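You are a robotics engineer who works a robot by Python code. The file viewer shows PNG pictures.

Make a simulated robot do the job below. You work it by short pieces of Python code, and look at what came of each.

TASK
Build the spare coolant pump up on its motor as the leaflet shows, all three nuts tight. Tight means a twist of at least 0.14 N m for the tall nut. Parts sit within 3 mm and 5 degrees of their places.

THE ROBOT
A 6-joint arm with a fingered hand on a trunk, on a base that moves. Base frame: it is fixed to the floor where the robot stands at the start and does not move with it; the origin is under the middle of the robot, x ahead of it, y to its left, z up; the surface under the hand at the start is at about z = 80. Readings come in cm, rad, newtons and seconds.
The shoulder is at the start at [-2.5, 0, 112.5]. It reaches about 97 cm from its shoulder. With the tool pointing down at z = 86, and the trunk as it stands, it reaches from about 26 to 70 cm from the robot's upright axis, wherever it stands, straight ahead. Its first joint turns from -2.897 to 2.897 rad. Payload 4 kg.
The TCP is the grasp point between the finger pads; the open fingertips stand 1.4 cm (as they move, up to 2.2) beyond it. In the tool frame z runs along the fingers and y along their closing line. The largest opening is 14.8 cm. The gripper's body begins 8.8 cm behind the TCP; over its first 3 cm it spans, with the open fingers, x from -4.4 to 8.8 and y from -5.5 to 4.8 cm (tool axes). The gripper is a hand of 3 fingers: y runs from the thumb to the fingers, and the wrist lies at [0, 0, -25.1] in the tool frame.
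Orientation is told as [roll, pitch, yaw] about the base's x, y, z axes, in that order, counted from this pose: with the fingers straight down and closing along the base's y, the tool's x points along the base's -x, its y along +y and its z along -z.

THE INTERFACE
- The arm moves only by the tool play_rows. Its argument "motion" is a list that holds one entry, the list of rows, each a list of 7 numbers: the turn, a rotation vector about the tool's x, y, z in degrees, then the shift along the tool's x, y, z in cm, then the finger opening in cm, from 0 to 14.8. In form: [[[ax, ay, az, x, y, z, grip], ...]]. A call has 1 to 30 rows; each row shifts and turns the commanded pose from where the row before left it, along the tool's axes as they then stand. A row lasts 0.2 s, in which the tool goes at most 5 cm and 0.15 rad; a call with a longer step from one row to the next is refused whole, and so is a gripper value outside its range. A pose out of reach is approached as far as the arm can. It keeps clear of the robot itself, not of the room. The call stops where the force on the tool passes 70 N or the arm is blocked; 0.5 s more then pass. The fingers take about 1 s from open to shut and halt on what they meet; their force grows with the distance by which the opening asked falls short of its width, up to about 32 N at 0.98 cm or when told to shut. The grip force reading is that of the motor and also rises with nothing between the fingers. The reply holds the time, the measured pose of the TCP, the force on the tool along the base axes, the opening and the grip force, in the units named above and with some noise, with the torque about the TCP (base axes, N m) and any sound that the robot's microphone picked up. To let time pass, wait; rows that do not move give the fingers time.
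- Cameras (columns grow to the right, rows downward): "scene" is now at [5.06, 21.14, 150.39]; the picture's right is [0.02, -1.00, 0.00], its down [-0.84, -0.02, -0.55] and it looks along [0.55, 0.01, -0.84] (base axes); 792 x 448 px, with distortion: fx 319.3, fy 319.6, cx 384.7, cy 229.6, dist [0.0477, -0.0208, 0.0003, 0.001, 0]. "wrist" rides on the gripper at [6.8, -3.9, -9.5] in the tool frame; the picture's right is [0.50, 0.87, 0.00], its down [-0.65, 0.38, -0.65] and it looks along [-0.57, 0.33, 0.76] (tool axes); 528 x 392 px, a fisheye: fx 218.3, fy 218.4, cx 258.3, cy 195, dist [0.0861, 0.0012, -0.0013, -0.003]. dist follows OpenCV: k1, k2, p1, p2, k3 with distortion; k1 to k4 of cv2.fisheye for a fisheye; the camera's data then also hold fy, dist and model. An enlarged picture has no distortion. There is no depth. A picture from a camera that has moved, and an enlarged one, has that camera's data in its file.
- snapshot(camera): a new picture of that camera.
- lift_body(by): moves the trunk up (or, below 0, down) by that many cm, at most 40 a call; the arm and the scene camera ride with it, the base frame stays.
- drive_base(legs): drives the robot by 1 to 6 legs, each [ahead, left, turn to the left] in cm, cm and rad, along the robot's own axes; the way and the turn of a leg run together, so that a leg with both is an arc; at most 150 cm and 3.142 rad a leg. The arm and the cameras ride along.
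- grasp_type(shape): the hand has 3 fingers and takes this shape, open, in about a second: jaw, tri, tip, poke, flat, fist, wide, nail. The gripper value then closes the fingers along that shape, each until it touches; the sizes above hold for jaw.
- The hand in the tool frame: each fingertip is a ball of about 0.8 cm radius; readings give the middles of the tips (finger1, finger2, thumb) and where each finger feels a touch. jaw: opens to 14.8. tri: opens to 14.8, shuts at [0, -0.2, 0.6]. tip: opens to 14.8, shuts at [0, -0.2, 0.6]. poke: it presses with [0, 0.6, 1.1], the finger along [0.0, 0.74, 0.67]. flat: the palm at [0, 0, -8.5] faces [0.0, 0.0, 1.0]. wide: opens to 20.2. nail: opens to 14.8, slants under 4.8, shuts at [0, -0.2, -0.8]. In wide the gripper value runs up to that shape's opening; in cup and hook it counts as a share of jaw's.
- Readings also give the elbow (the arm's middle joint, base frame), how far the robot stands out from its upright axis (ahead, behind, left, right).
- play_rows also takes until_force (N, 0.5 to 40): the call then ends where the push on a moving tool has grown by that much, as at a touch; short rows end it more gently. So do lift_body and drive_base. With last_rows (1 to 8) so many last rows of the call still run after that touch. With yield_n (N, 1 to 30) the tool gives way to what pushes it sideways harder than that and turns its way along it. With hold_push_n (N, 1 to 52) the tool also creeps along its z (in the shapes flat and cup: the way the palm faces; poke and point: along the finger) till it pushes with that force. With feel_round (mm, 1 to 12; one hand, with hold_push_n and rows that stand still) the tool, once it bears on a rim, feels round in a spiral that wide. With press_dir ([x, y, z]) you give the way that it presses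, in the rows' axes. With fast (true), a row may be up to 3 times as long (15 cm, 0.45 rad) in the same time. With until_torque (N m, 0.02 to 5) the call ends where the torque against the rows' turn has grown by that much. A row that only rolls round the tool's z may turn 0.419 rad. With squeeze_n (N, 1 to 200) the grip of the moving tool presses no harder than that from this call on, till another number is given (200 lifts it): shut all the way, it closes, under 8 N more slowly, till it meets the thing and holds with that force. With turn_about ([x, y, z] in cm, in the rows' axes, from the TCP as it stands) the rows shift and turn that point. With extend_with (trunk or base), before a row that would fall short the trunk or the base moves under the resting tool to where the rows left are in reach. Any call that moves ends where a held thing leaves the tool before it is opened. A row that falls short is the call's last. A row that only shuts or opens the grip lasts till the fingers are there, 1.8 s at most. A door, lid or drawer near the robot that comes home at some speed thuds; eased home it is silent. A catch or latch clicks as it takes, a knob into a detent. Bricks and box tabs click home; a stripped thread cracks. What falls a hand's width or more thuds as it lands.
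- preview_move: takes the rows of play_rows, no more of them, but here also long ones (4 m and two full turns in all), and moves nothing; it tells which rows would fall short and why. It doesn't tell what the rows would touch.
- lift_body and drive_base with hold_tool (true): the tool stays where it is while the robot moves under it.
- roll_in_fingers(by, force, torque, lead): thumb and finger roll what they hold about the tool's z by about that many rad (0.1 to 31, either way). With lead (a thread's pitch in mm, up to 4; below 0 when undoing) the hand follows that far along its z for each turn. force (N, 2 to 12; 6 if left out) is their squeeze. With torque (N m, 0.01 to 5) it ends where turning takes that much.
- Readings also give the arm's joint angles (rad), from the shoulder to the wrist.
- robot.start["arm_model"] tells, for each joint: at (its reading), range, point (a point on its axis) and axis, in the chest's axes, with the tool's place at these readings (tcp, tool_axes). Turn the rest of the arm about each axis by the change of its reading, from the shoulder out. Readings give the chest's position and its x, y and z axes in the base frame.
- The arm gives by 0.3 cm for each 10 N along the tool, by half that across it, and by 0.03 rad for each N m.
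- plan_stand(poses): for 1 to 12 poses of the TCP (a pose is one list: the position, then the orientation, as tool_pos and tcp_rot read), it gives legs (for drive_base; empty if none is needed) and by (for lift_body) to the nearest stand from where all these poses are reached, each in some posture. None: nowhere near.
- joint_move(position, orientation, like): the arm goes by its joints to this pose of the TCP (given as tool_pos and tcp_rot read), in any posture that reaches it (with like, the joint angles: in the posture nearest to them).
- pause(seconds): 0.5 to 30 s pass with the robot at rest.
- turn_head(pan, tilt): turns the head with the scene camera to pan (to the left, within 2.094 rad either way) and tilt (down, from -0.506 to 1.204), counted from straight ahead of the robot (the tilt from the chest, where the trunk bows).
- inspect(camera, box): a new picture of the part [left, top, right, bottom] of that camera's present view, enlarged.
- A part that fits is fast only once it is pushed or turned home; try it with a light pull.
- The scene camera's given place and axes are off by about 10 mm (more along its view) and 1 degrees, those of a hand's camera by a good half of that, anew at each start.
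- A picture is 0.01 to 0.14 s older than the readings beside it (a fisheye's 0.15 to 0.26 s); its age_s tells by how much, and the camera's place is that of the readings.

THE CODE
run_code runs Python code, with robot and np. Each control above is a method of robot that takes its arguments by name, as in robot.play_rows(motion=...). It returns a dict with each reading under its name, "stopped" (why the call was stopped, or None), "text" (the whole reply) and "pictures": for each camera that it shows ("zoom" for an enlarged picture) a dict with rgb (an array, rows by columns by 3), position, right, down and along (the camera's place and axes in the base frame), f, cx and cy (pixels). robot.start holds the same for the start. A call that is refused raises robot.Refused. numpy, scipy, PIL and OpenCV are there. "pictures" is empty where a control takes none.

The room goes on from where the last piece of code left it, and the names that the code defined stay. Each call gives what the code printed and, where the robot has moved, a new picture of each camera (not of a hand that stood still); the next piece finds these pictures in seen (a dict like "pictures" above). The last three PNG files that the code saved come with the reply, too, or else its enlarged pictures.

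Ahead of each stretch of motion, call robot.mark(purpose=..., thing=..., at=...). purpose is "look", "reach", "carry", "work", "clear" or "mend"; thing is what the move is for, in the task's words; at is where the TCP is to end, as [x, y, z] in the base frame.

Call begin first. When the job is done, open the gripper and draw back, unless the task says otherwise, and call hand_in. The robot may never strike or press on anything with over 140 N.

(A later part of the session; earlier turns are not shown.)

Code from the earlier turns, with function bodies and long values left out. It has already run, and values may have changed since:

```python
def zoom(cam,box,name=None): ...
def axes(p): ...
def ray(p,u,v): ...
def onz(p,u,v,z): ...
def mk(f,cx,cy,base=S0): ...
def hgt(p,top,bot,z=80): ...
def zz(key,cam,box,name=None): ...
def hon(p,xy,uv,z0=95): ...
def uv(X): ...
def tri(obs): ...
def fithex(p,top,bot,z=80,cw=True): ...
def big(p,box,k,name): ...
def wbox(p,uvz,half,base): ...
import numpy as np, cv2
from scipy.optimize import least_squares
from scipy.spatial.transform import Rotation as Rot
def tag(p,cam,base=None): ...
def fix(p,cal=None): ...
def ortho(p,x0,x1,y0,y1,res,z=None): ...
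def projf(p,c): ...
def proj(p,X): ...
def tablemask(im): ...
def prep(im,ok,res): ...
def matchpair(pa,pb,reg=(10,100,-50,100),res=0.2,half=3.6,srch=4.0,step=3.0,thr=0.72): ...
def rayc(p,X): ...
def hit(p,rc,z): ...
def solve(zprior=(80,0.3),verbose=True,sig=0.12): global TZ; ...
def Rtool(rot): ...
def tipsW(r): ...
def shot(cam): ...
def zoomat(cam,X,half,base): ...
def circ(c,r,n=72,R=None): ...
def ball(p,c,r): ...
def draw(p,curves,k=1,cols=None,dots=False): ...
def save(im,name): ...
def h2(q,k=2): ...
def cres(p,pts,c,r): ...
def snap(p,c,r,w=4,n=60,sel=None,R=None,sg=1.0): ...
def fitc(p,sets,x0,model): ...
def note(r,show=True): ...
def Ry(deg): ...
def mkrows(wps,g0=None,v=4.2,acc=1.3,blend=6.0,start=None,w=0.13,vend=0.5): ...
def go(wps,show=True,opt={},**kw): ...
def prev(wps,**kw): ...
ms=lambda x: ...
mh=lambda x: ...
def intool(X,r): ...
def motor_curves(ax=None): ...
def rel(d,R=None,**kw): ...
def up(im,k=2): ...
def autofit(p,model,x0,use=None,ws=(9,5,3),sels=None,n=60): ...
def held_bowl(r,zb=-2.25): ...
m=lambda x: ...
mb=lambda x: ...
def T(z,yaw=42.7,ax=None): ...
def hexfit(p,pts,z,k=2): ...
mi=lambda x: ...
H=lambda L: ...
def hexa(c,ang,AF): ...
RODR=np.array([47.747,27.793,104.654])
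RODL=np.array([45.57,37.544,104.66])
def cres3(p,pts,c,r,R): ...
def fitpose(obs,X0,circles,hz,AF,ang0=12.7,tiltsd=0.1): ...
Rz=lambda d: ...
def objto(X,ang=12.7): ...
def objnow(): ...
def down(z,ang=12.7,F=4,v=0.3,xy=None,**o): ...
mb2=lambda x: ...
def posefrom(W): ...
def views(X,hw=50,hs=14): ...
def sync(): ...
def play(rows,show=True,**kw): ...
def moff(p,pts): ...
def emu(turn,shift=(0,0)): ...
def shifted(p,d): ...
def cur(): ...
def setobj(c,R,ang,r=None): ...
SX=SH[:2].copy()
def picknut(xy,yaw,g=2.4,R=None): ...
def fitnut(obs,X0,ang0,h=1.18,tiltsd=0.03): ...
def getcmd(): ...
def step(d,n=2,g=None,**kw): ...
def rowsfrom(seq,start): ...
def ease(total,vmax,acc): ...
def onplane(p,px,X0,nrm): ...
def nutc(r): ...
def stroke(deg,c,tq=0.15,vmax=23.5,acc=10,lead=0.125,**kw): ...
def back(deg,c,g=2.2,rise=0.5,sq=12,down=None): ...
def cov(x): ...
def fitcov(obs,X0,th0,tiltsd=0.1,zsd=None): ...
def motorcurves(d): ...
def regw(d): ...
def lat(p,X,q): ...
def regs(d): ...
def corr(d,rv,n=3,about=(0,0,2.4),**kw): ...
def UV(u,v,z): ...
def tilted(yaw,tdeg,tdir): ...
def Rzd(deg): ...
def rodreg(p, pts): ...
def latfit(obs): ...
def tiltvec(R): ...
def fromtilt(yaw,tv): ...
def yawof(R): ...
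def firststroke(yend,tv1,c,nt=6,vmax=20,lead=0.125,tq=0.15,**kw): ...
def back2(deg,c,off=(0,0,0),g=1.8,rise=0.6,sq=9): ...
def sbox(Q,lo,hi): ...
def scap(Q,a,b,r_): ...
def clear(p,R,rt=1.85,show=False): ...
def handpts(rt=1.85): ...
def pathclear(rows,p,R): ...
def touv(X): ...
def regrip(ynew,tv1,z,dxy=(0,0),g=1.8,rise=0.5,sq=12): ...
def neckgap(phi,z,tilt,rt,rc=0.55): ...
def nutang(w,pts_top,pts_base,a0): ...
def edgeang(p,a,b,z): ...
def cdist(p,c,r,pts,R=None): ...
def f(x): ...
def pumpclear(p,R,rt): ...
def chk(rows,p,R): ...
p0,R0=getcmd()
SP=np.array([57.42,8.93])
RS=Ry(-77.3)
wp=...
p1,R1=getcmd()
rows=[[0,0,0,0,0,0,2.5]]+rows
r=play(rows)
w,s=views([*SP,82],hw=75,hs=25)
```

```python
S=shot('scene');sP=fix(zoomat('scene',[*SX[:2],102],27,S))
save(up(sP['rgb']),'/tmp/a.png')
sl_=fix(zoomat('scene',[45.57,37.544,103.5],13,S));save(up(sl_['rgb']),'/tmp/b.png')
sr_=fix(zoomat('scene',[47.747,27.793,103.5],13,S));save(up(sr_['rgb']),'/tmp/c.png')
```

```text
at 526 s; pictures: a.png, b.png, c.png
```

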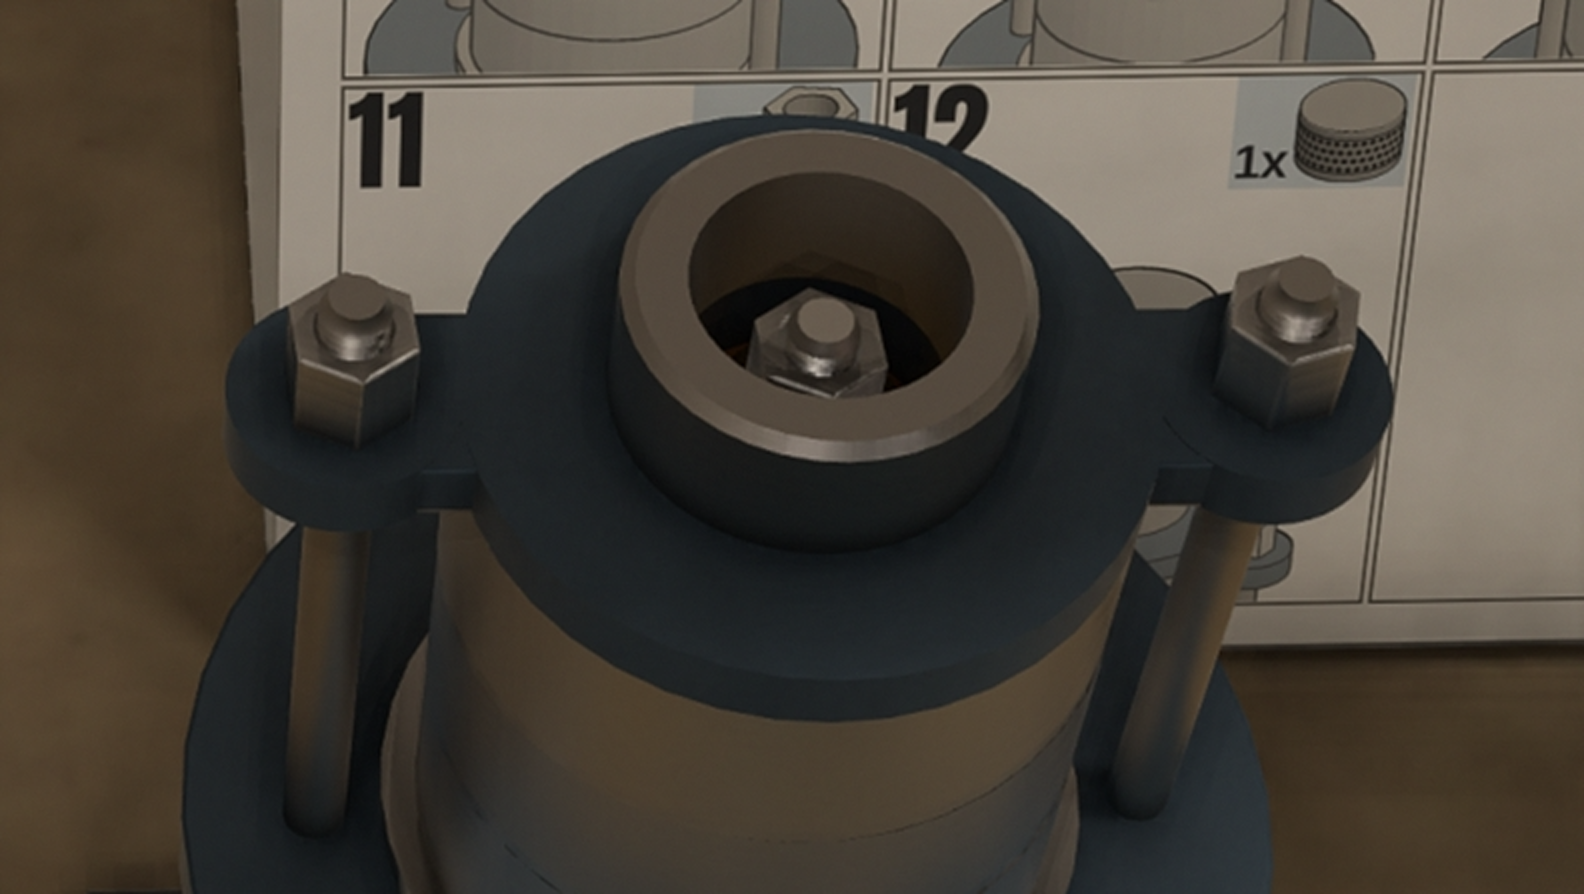

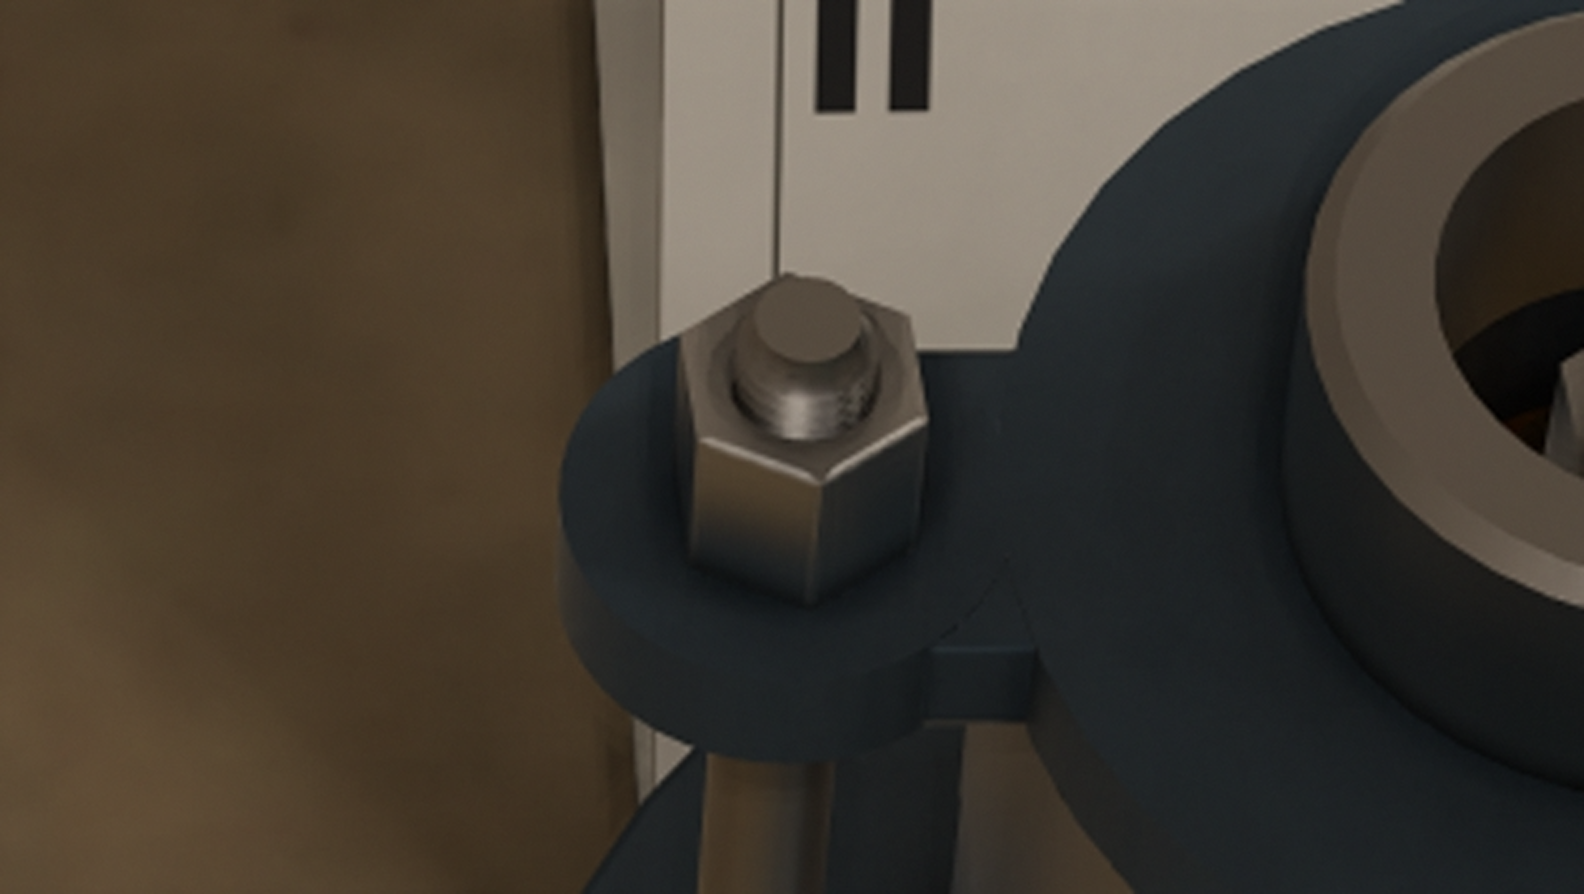

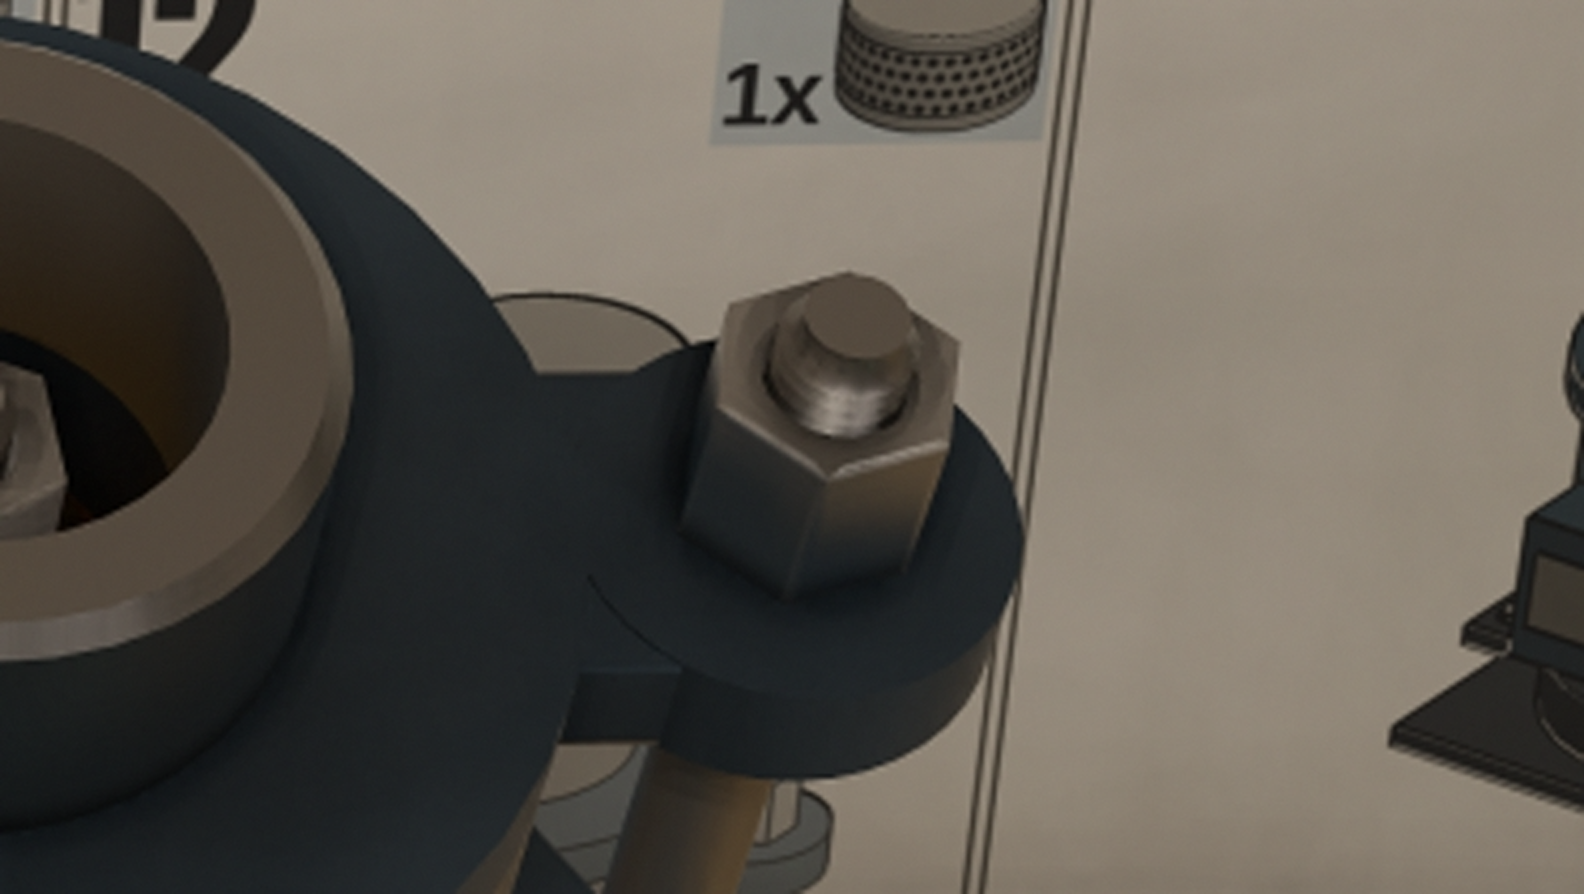

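```python
p0,R0=getcmd()
SP=np.array([57.44,9.03]);tgt=np.r_[SP,82.55]
rows=mkrows([(tgt,RS,6.4)],g0=7.2,start=(p0,R0),v=2.0,acc=0.6)
print([round(clear(p0+(tgt-p0)*f,RS,4.3),1) for f in (0,.5,1)])
r=play(rows,until_force=5)
if not r['stopped']:
    r=play([[0,0,0,0,0,0,0.0]],squeeze_n=10)
    print(nutc(r))
w,s=views([*SP,82],hw=85,hs=25)
save(draw(w,[circ([*SP,z],2.5) for z in (80,83)],k=2),'/tmp/a.png');save(draw(s,[circ([*SP,z],2.5) for z in (80,83)],k=2),'/tmp/b.png')
```

```text
cmd [57.421  8.929 86.47 ] [ 0.     0.001 -1.349] meas-cmd [-0.06  -0.06   0.048] rms 0.028
[5.3, 4.4, 3.4]
t: 528.4 | tool_pos: [57.37, 9.01, 82.67] | tcp_rot: [-0.003, 0.003, -1.347] | ft_force: [0.7, 0.4, 0.3] | torque: [0.0, 0.03, -0.01] | opening: 6.4 | finger_force: 0.0 | fingertips: [[3.54, 2.01, 0.67], [-3.42, 2.06, 0.56], [0.01, -3.97, 0.58]] | joint angles: [0.59, 0.606, 0.0, 2.035, 0.195, 0.398, -0.503] | joints allow a turn about the tool's z of: [3.491, -2.443]
   pic pose [57.418  8.87  82.583] [-0.002  0.003 -1.348]
t: 530.1 | tool_pos: [57.37, 9.0, 82.66] | tcp_rot: [-0.003, 0.003, -1.347] | ft_force: [0.2, -0.1, 0.2] | mean force: [0.21, 0.04, 0.08] | torque: [0.0, 0.0, -0.02] | opening: 4.72 | finger_force: 10.1 | fingertips: [[2.72, 1.45, 0.55], [-2.48, 1.41, 0.64], [0.02, -3.12, 0.49]] | touch: [[2.18, 1.2, 0.53], [-2.04, 1.07, 0.59], [0.06, -2.48, 0.48]] | joint angles: [0.59, 0.606, 0.0, 2.035, 0.195, 0.398, -0.503] | joints allow a turn about the tool's z of: [3.491, -2.443]
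   pic pose [57.407  8.859 82.573] [-0.002  0.003 -1.349]
(array([ 0.132, -0.102]), array([3.081, 2.853, 3.12 ]))
settled [57.407  8.859 82.573] [-0.002  0.003 -1.349] zoom pose diff [0. 0. 0.]
at 530 s; pictures: scene, wrist, a.png, b.png
```

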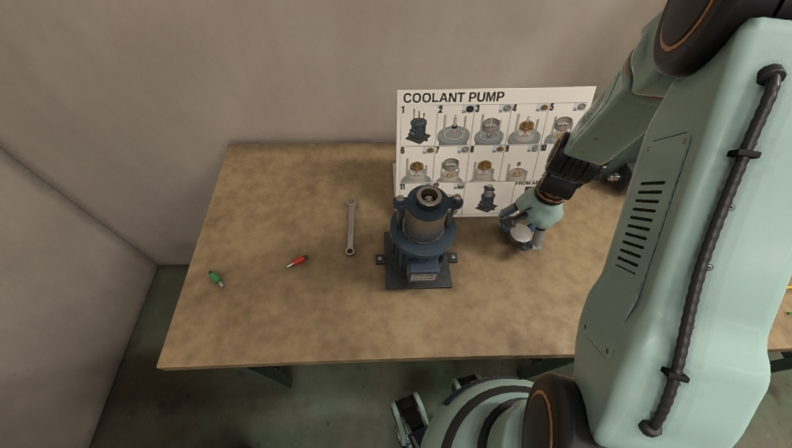

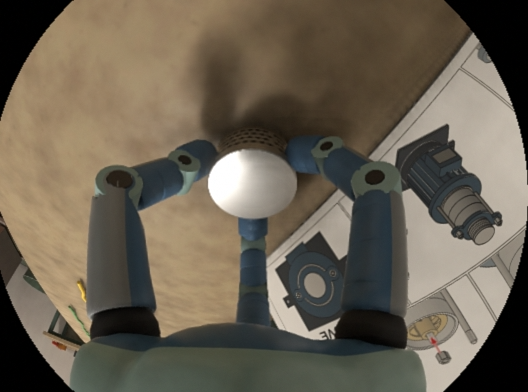

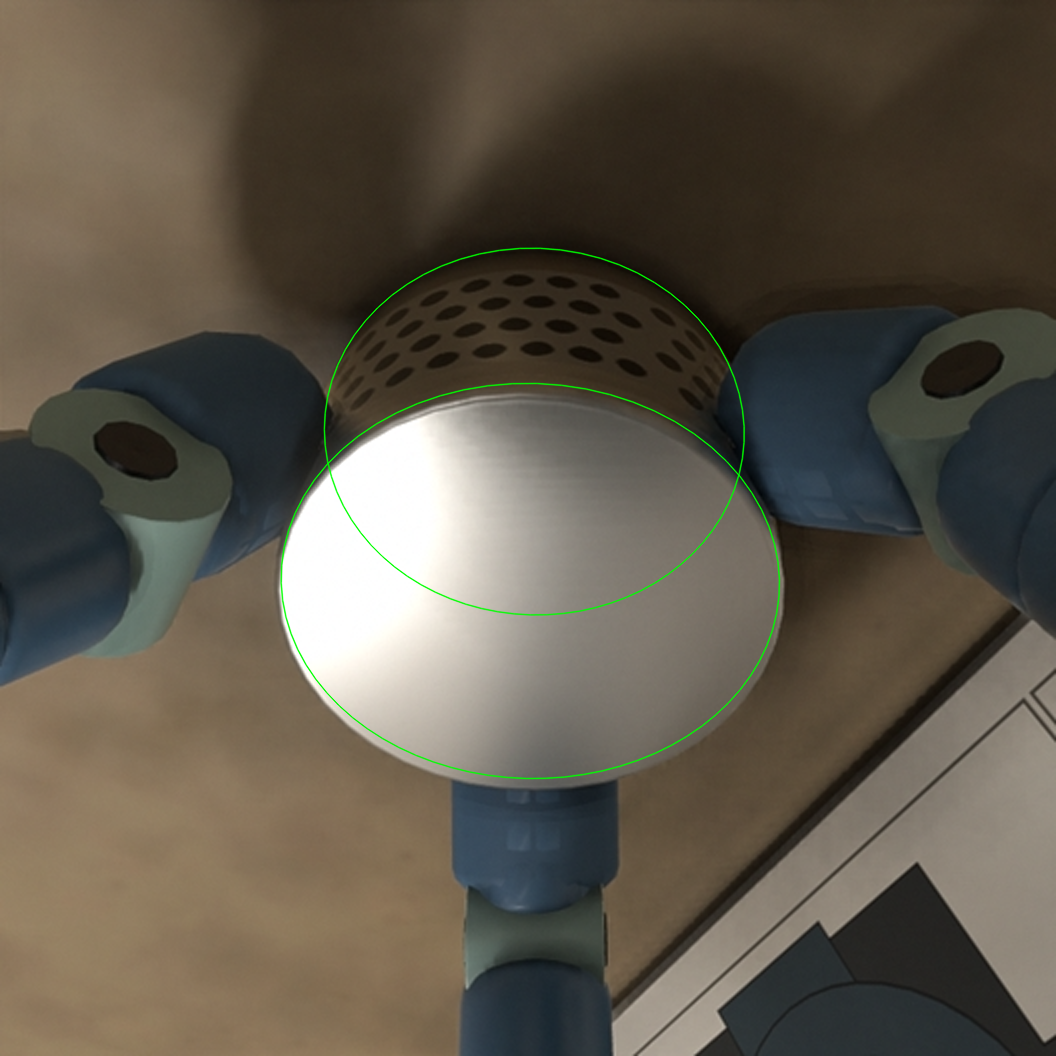

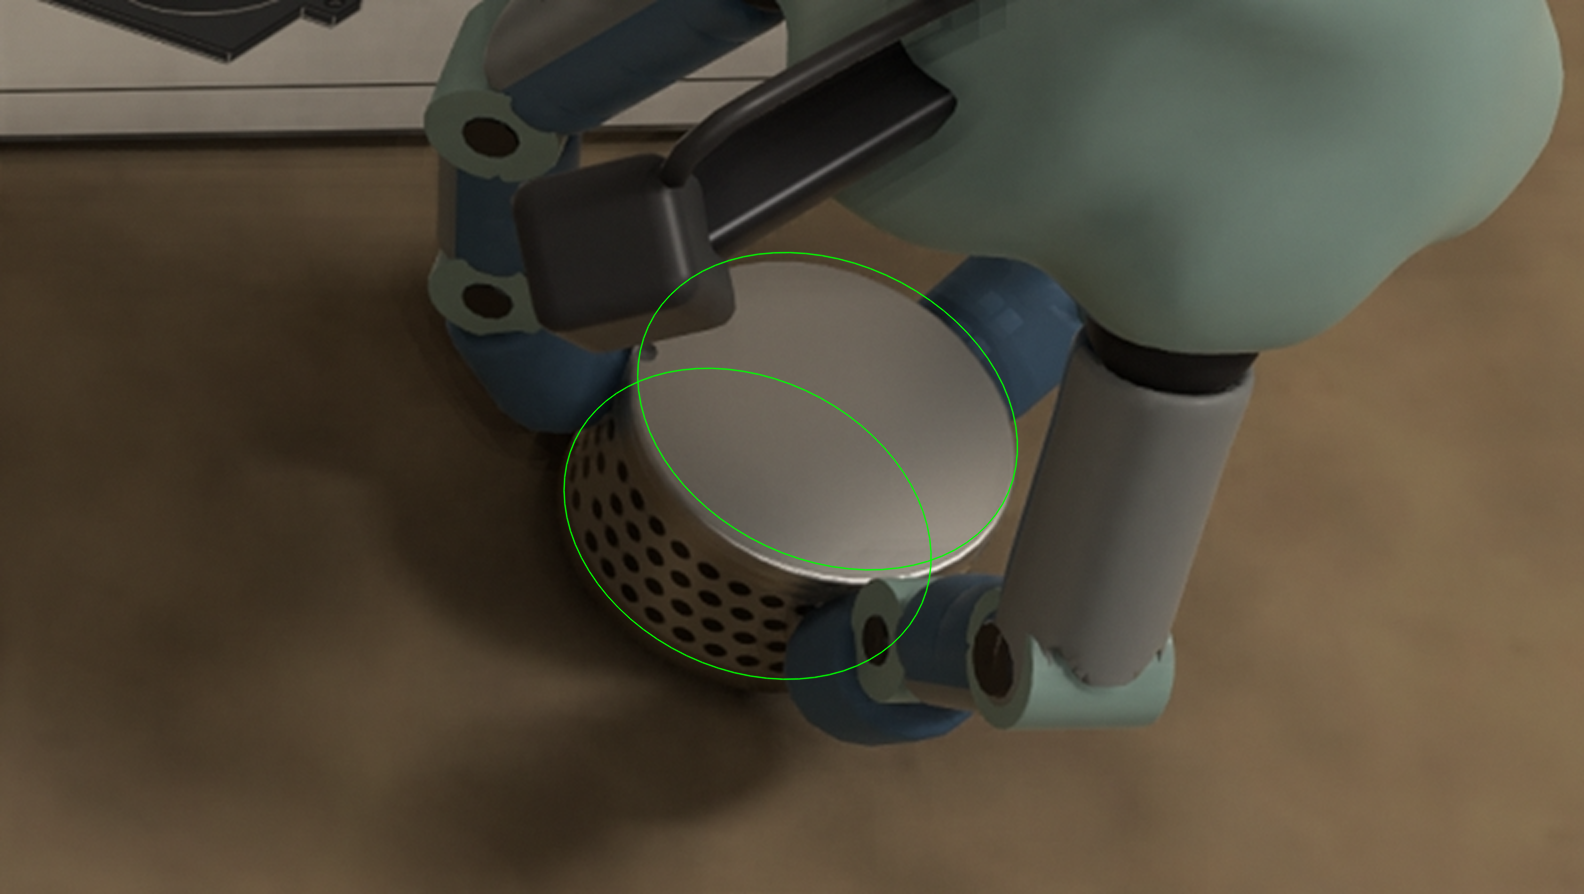

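```python
p0,R0=getcmd()
cS=np.array([0.12,-0.09,2.55]);off=RS@cS
hov=np.array([SX[0]-off[0],SX[1]-off[1],108.0])
wp=[([*p0[:2],98],RS,0.0),(UV(56.2,4.5,110.5),RS,0.0),([*hov[:2],110.7],RS,0.0),(hov,RS,0.0)]
rows=mkrows(wp,g0=0.0,start=(p0,R0),v=4.0,acc=0.9,blend=6)
rr=[list(q) for q in rows]
for q in rr:q[6]=4.8
chk(rr,p0,R0)
robot.mark(purpose='carry',thing='strainer',at=[float(hov[0]),float(hov[1]),105.5])
r=play(rows,squeeze_n=10)
print(nutc(r))
w,s=views([*SX[:2],105.5],hw=85,hs=25)
save(up(w['rgb']),'/tmp/a.png');save(up(s['rgb']),'/tmp/b.png')
```

```text
cmd [57.424  9.033 82.591] [ 0.    -0.    -1.349] meas-cmd [-0.017 -0.174 -0.017] rms 0.024
[58.0, -3.1, 83.2, -77.0, 4.8, 4.2, 6.9]
[58.0, -3.1, 84.7, -77.0, 4.8, 5.0, 6.9]
[58.0, -3.1, 87.0, -77.0, 4.8, 6.1, 7.0]
[58.0, -3.1, 90.2, -77.0, 4.8, 7.6, 8.0]
[58.0, -3.0, 94.0, -77.0, 4.8, 9.5, 9.3]
[57.9, -2.3, 97.8, -77.0, 4.8, 11.5, 9.1]
[57.5, -1.0, 101.4, -77.0, 4.8, 13.5, 9.5]
[57.1, 1.0, 104.7, -77.0, 4.8, 15.5, 10.5]
[56.5, 3.2, 107.7, -77.0, 4.8, 17.4, 9.4]
[55.8, 6.3, 109.8, -77.0, 4.8, 19.0, 7.8]
[55.0, 10.0, 110.6, -77.0, 4.8, 20.1, 5.6]
[54.2, 13.8, 110.6, -77.0, 4.8, 20.8, 4.5]
[53.5, 17.5, 110.6, -77.0, 4.8, 21.5, 4.5]
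[52.8, 20.5, 110.7, -77.0, 4.8, 22.1, 4.6]
[52.5, 22.1, 109.7, -77.0, 4.8, 21.9, 3.6]
[52.5, 22.1, 108.4, -77.0, 4.8, 21.3, 2.3]
[52.5, 22.1, 108.0, -77.0, 4.8, 21.1, 1.9]
t: 533.8 | tool_pos: [46.66, 32.36, 107.97] | tcp_rot: [-0.003, 0.003, -1.347] | ft_force: [-0.4, -0.3, -1.0] | torque: [-0.03, 0.04, -0.02] | opening: 4.71 | finger_force: 9.6 | fingertips: [[2.72, 1.45, 0.55], [-2.48, 1.41, 0.64], [-0.06, -3.01, 0.57]] | touch: [[2.3, 1.24, 0.48], [-2.11, 1.1, 0.59], [-0.03, -2.54, 0.54]] | joint angles: [-0.03, -0.035, 0.0, 2.07, -0.003, 0.974, 0.295] | joints allow a turn about the tool's z of: [2.618, -3.316]
   pic pose [ 46.616  32.387 108.002] [-0.003  0.004 -1.348]
(array([ 0.132, -0.029]), array([3.081, 2.853, 3.01 ]))
settled [ 46.616  32.387 108.002] [-0.003  0.004 -1.348] zoom pose diff [0. 0. 0.]
at 534 s; pictures: scene, wrist, a.png, b.png
```

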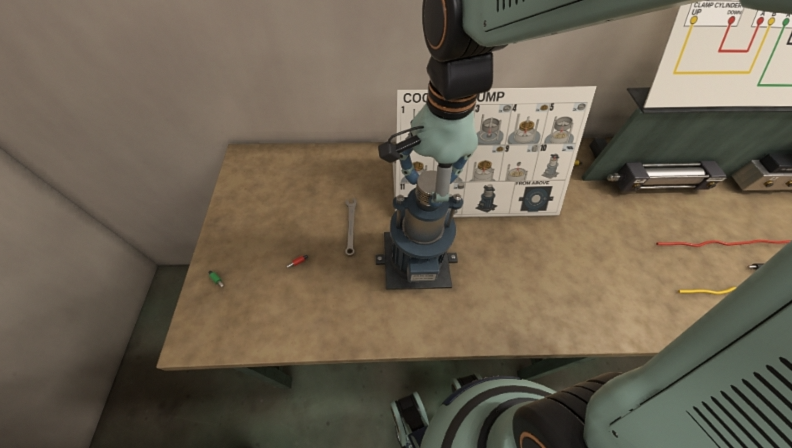

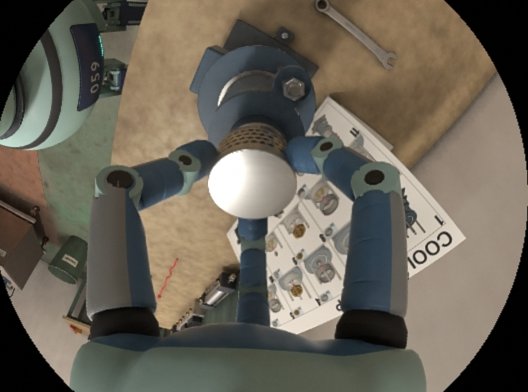

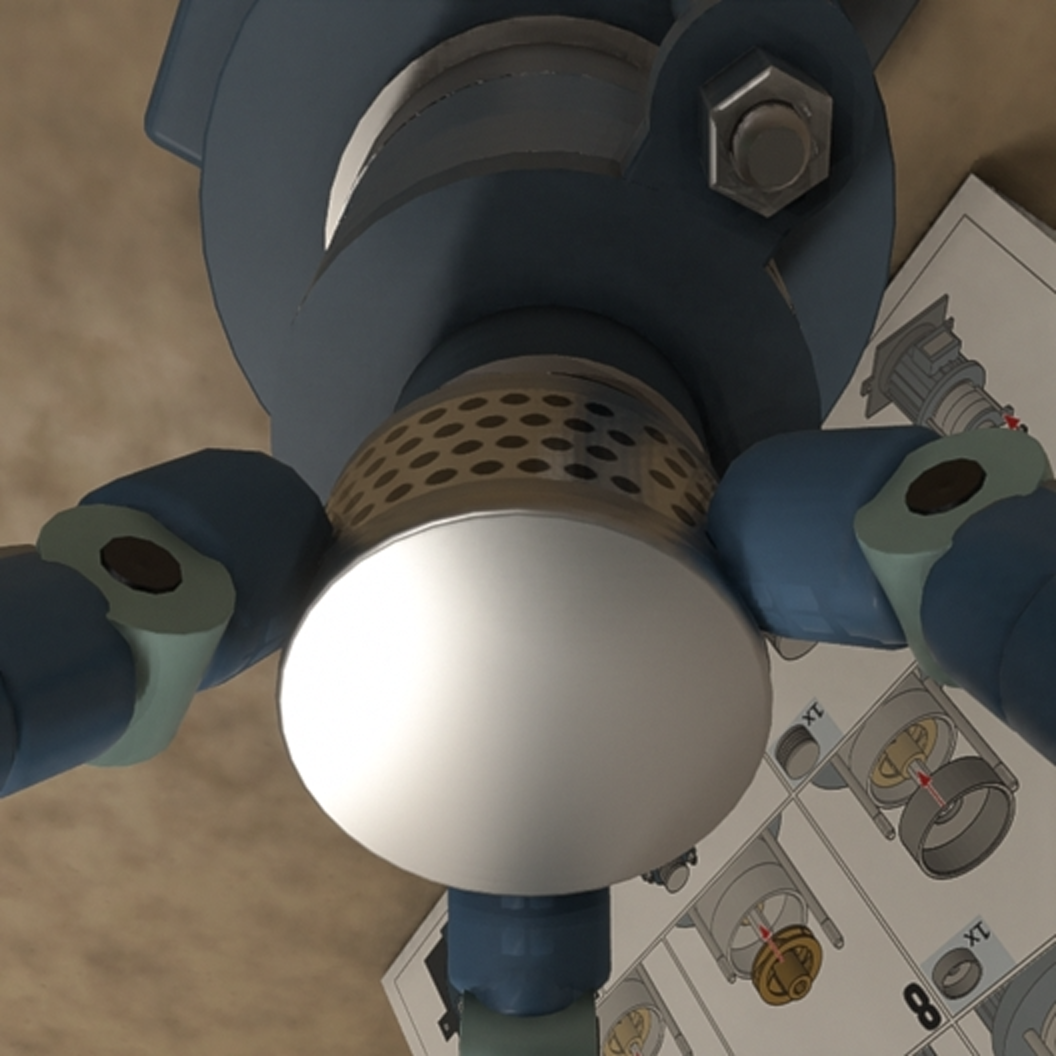

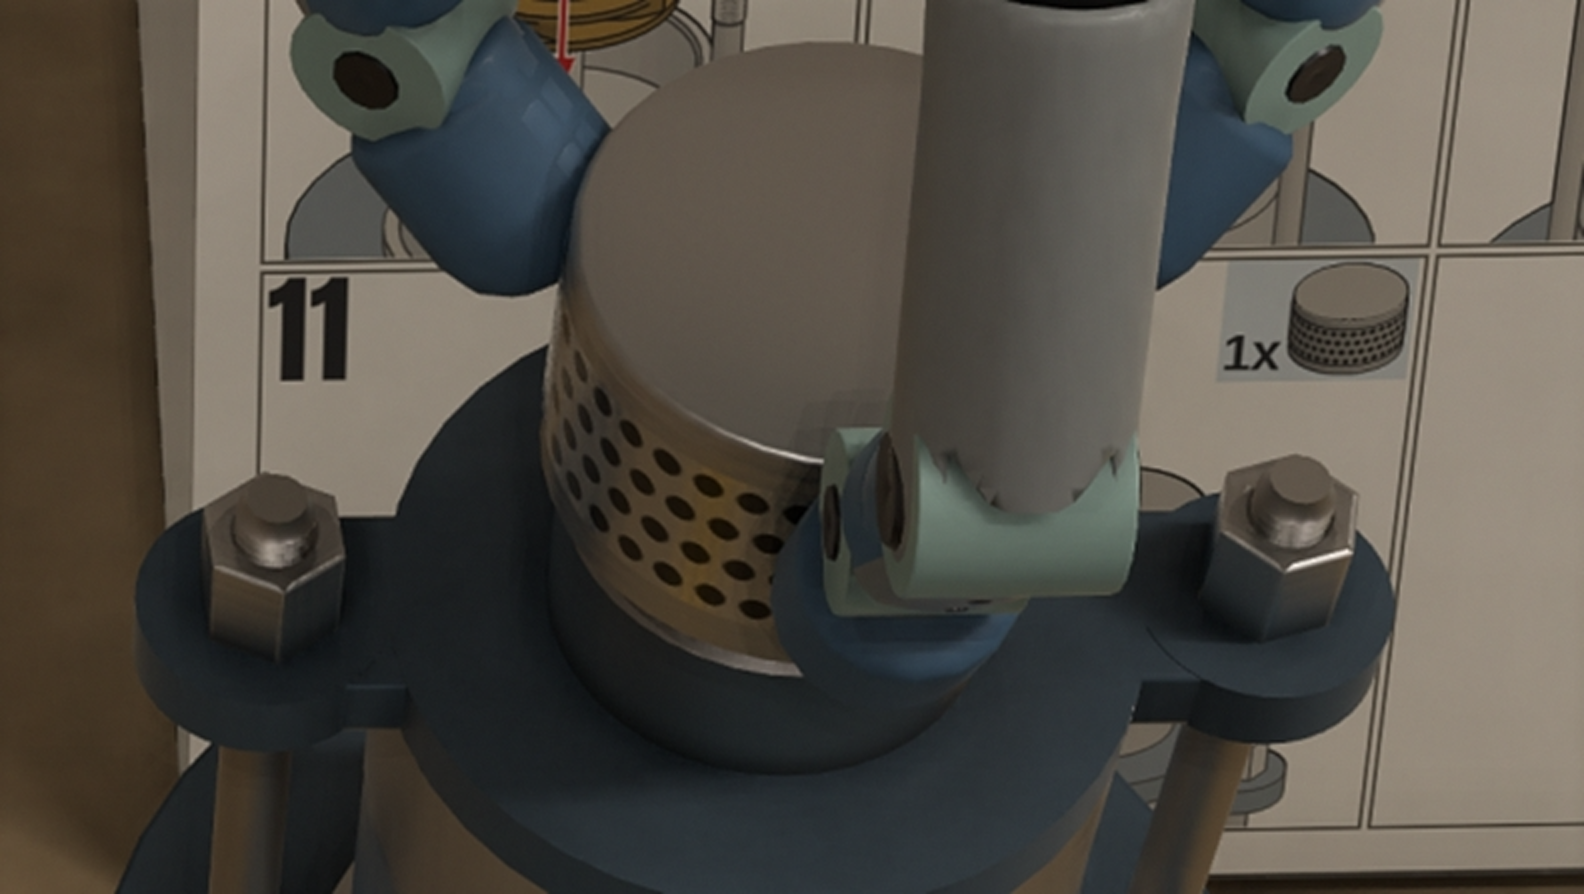

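```python
from scipy.ndimage import map_coordinates,gaussian_filter
def snap(p,pts,c,r,R=None,half=3.0):
    """refine 2x-picture points to the strongest edge along the circle's normal"""
    g=gaussian_filter(p['rgb'].astype(float),(0.7,0.7,0));q=proj(p,circ(c,r,360,R));out=[]
    for u in np.array(H(pts)):
        i=np.linalg.norm(q-u,axis=1).argmin();t=q[(i+1)%360]-q[(i-1)%360];t/=np.linalg.norm(t);n=np.array([t[1],-t[0]])
        ss=np.arange(-half,half+.01,0.1);v=0
        for o in (-2,-1,0,1,2):
            P=u+ss[:,None]*n+o*t;v=v+np.stack([map_coordinates(g[...,k],[P[:,1],P[:,0]],order=3) for k in range(3)],1)
        e=np.linalg.norm(np.gradient(v,axis=0),axis=1);b=u+ss[e.argmax()]*n;out.append(tuple((b+0.5)*2-0.5))
    return out
wH,sH=w,s
X0=np.r_[SX[:2],105.45]
wT=[(520,511),(277,700),(773,697),(530,894),(320,590),(730,595),(350,835),(700,836),(400,535),(640,535),(300,775),(750,775)]
wB=[(530,354),(395,414),(640,385),(700,450),(345,480),(450,375)]
wN=[(548,306),(410,380),(640,332),(690,390),(470,326)]
sT=[(830,42),(780,455),(640,372),(640,103),(585,185),(710,62),(900,48)]
sB=[(545,470),(590,565),(760,660),(670,628)]
sN=[(549,590),(790,772),(620,715),(930,718),(565,650),(700,758),(870,756)]
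wT=snap(wH,wT,X0+[0,0,3],2.5,half=1.5);wB=snap(wH,wB,X0,2.5);wN=snap(wH,wN,[*SX[:2],102.95],2.2)
sT=snap(sH,sT,X0+[0,0,3],2.5,half=2);sN=snap(sH,sN,[*SX[:2],102.95],2.2)
def f(x):
    R=Rot.from_rotvec([x[3],x[4],0]).as_matrix();dw,ds=x[5:8],x[8:11];N=np.r_[SX[:2],102.95];res=[]
    res+=cdist(wH,x[:3]+dw+R[:,2]*3.0,x[11],wT,R)+cdist(wH,x[:3]+dw,x[11],wB,R)+cdist(wH,N+dw,x[12],wN)
    res+=cdist(sH,x[:3]+ds+R[:,2]*3.0,x[11],sT,R)+[0.3*v for v in cdist(sH,x[:3]+ds,x[11],sB,R)]+cdist(sH,N+ds,x[12],sN)
    res+=list(proj(wH,np.array(RODL)+dw)[0]-h2((772,152)))+list(proj(sH,np.array(RODL)+ds)[0]-h2((272,498)))+list(proj(sH,np.array(RODR)+ds)[0]-h2((1298,481)))
    return res+list(x[5:11]/0.3)+[(x[11]-2.5)/0.02,(x[12]-2.2)/0.02]
so=least_squares(f,[*X0,0,0,0,0,0,0,0,0,2.5,2.2],loss='soft_l1',x_scale=[.1]*3+[.02]*2+[.1]*6+[.02]*2);x=so.x
print('bottom-SX',x[:2]-np.array(SX[:2]),'z',x[2],'tilt',np.degrees(x[3:5]),'dw',x[5:8],'ds',x[8:11],x[11:]);print(np.round(so.fun,1))
R=Rot.from_rotvec([x[3],x[4],0]).as_matrix()
for p,d,n in ((wH,x[5:8],'a'),(sH,x[8:11],'b')):
    save(draw(p,[circ(x[:3]+d,x[11],R=R),circ(x[:3]+d+R[:,2]*3,x[11],R=R),circ(np.r_[SX[:2],102.95]+d,x[12]),circ(np.r_[SX[:2],104.6]+d,x[12]),circ(RODL+d,.25),circ(RODR+d,.25)],k=2,cols=[(0,255,0)]*2+[(255,255,0)]*4),f'/tmp/{n}.png')
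```

```text
bottom-SX [-0.054 -0.039] z 105.36564500108034 tilt [ 1.686 -0.118] dw [0.03  0.115 0.348] ds [-0.002 -0.003  0.047] [2.491 2.177]
[-0.9 -1.1 -0.9  1.2 -1.7  0.4  1.4 -0.8 -1.  -3.2  0.2 -1.9  4.8  0.5  4.8 -2.1 -2.9 -0.3  4.  -0.7  4.1  1.3 -0.1  0.2  2.3  3.6  0.5  2.5 -0.6  0.7 -0.1
  0.6  0.7  0.7 -2.6 -0.6 -0.5  0.1 -0.1 -0.6 -0.3  6.4  2.9 -0.3 -1.  -0.6  0.4  0.1  0.4  1.2 -0.  -0.   0.2 -0.4 -1.1]
at 534 s; pictures: a.png, b.png
```

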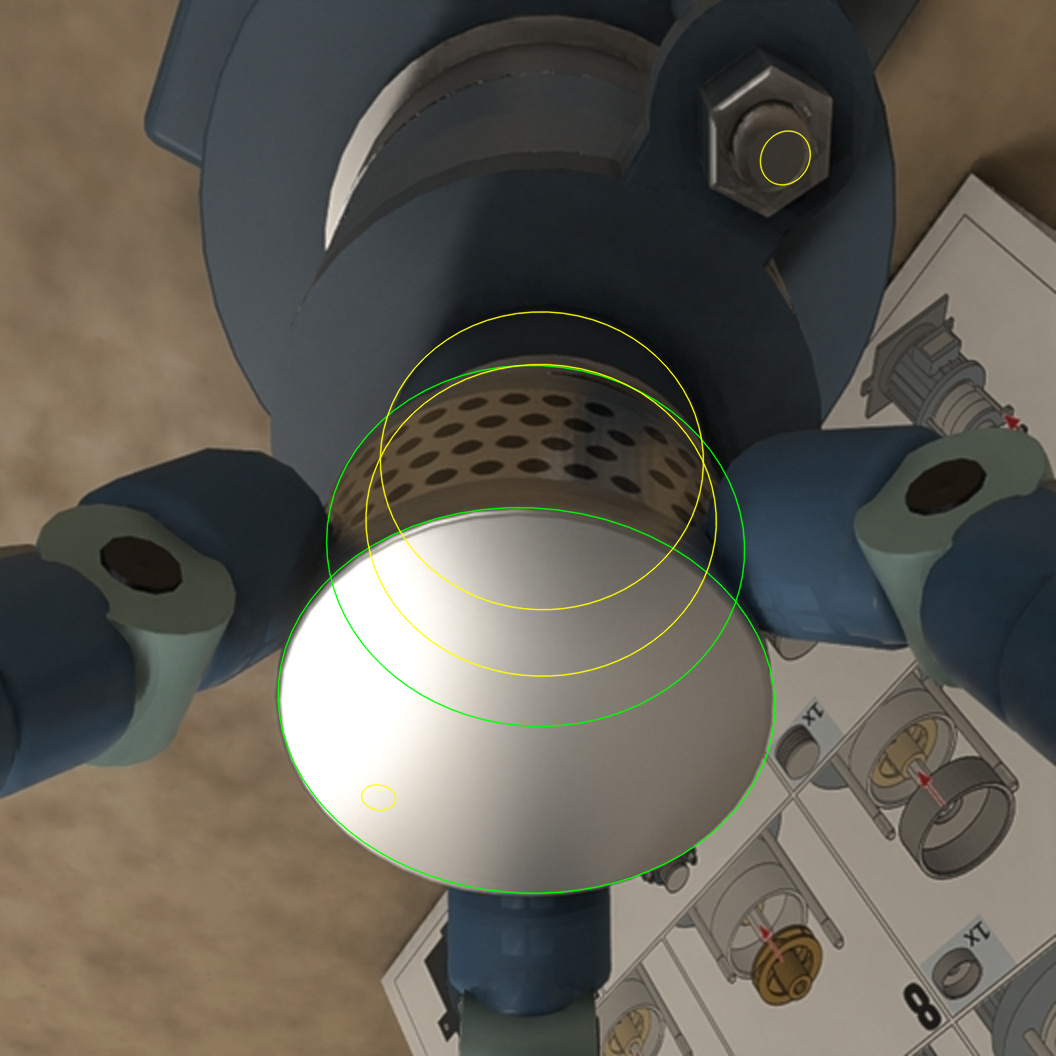

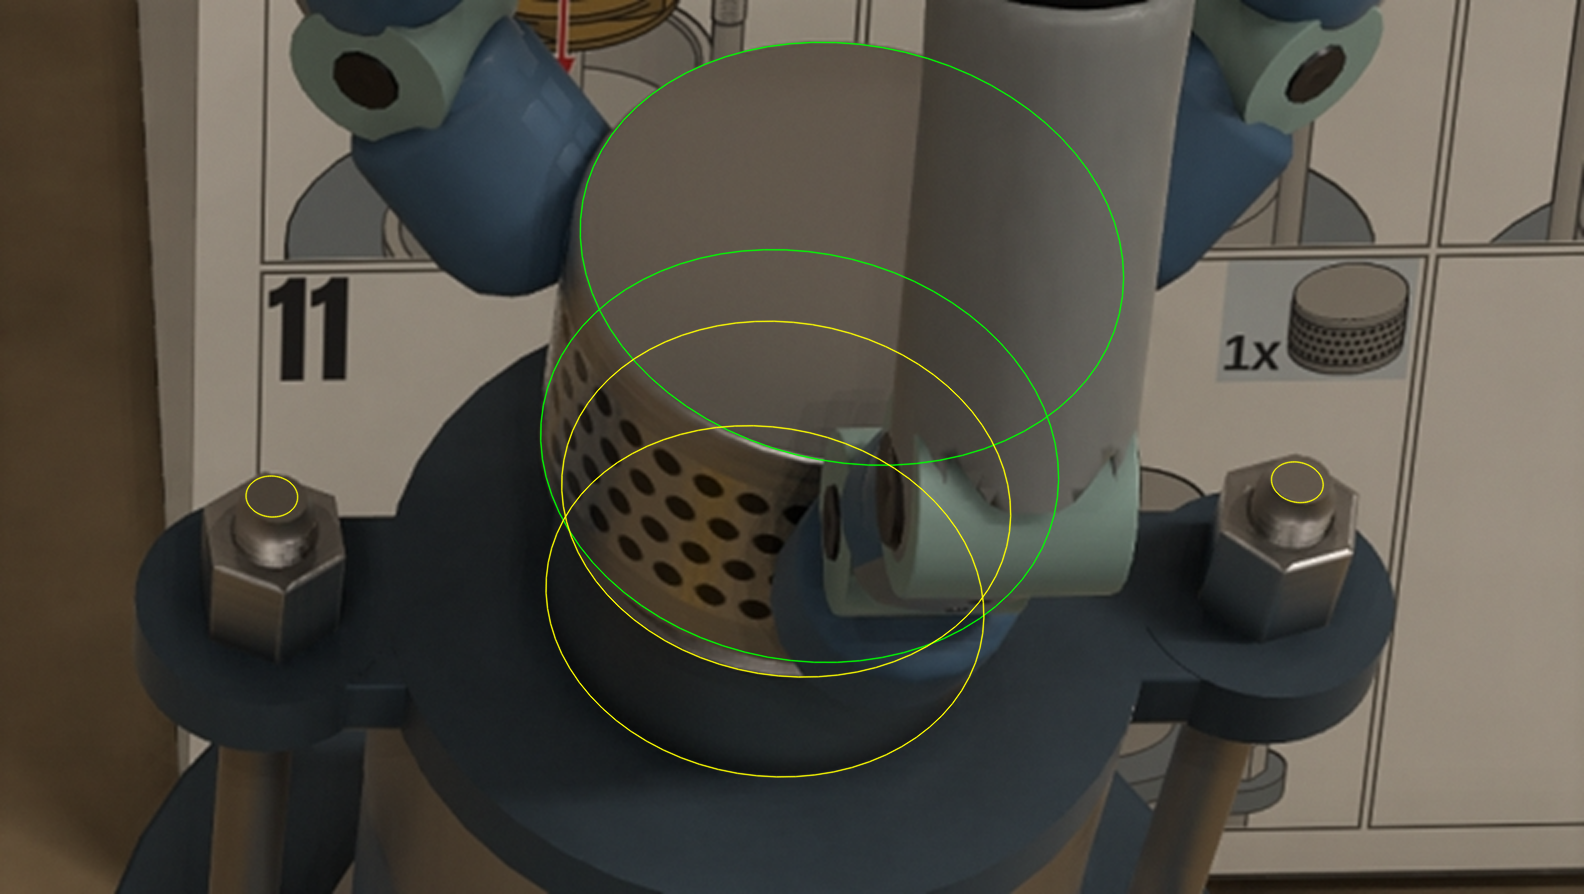

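```python
W=shot('wrist');S=shot('scene')
Xw=np.r_[SX[:2],104.7]+2.0*np.array([np.cos(np.radians(132.7)),np.sin(np.radians(132.7)),0])
w2=fix(zoomat('wrist',Xw,42,W));s2=fix(zoomat('scene',np.r_[SX[:2],105.0]+[-1.3,0.8,0],13,S))
def br(im,g=0.65): return (255*(im/255.)**g).astype(np.uint8)
save(up(br(w2['rgb'])),'/tmp/a.png');save(up(br(s2['rgb'])),'/tmp/b.png')
```

```text
at 534 s; pictures: a.png, b.png
```

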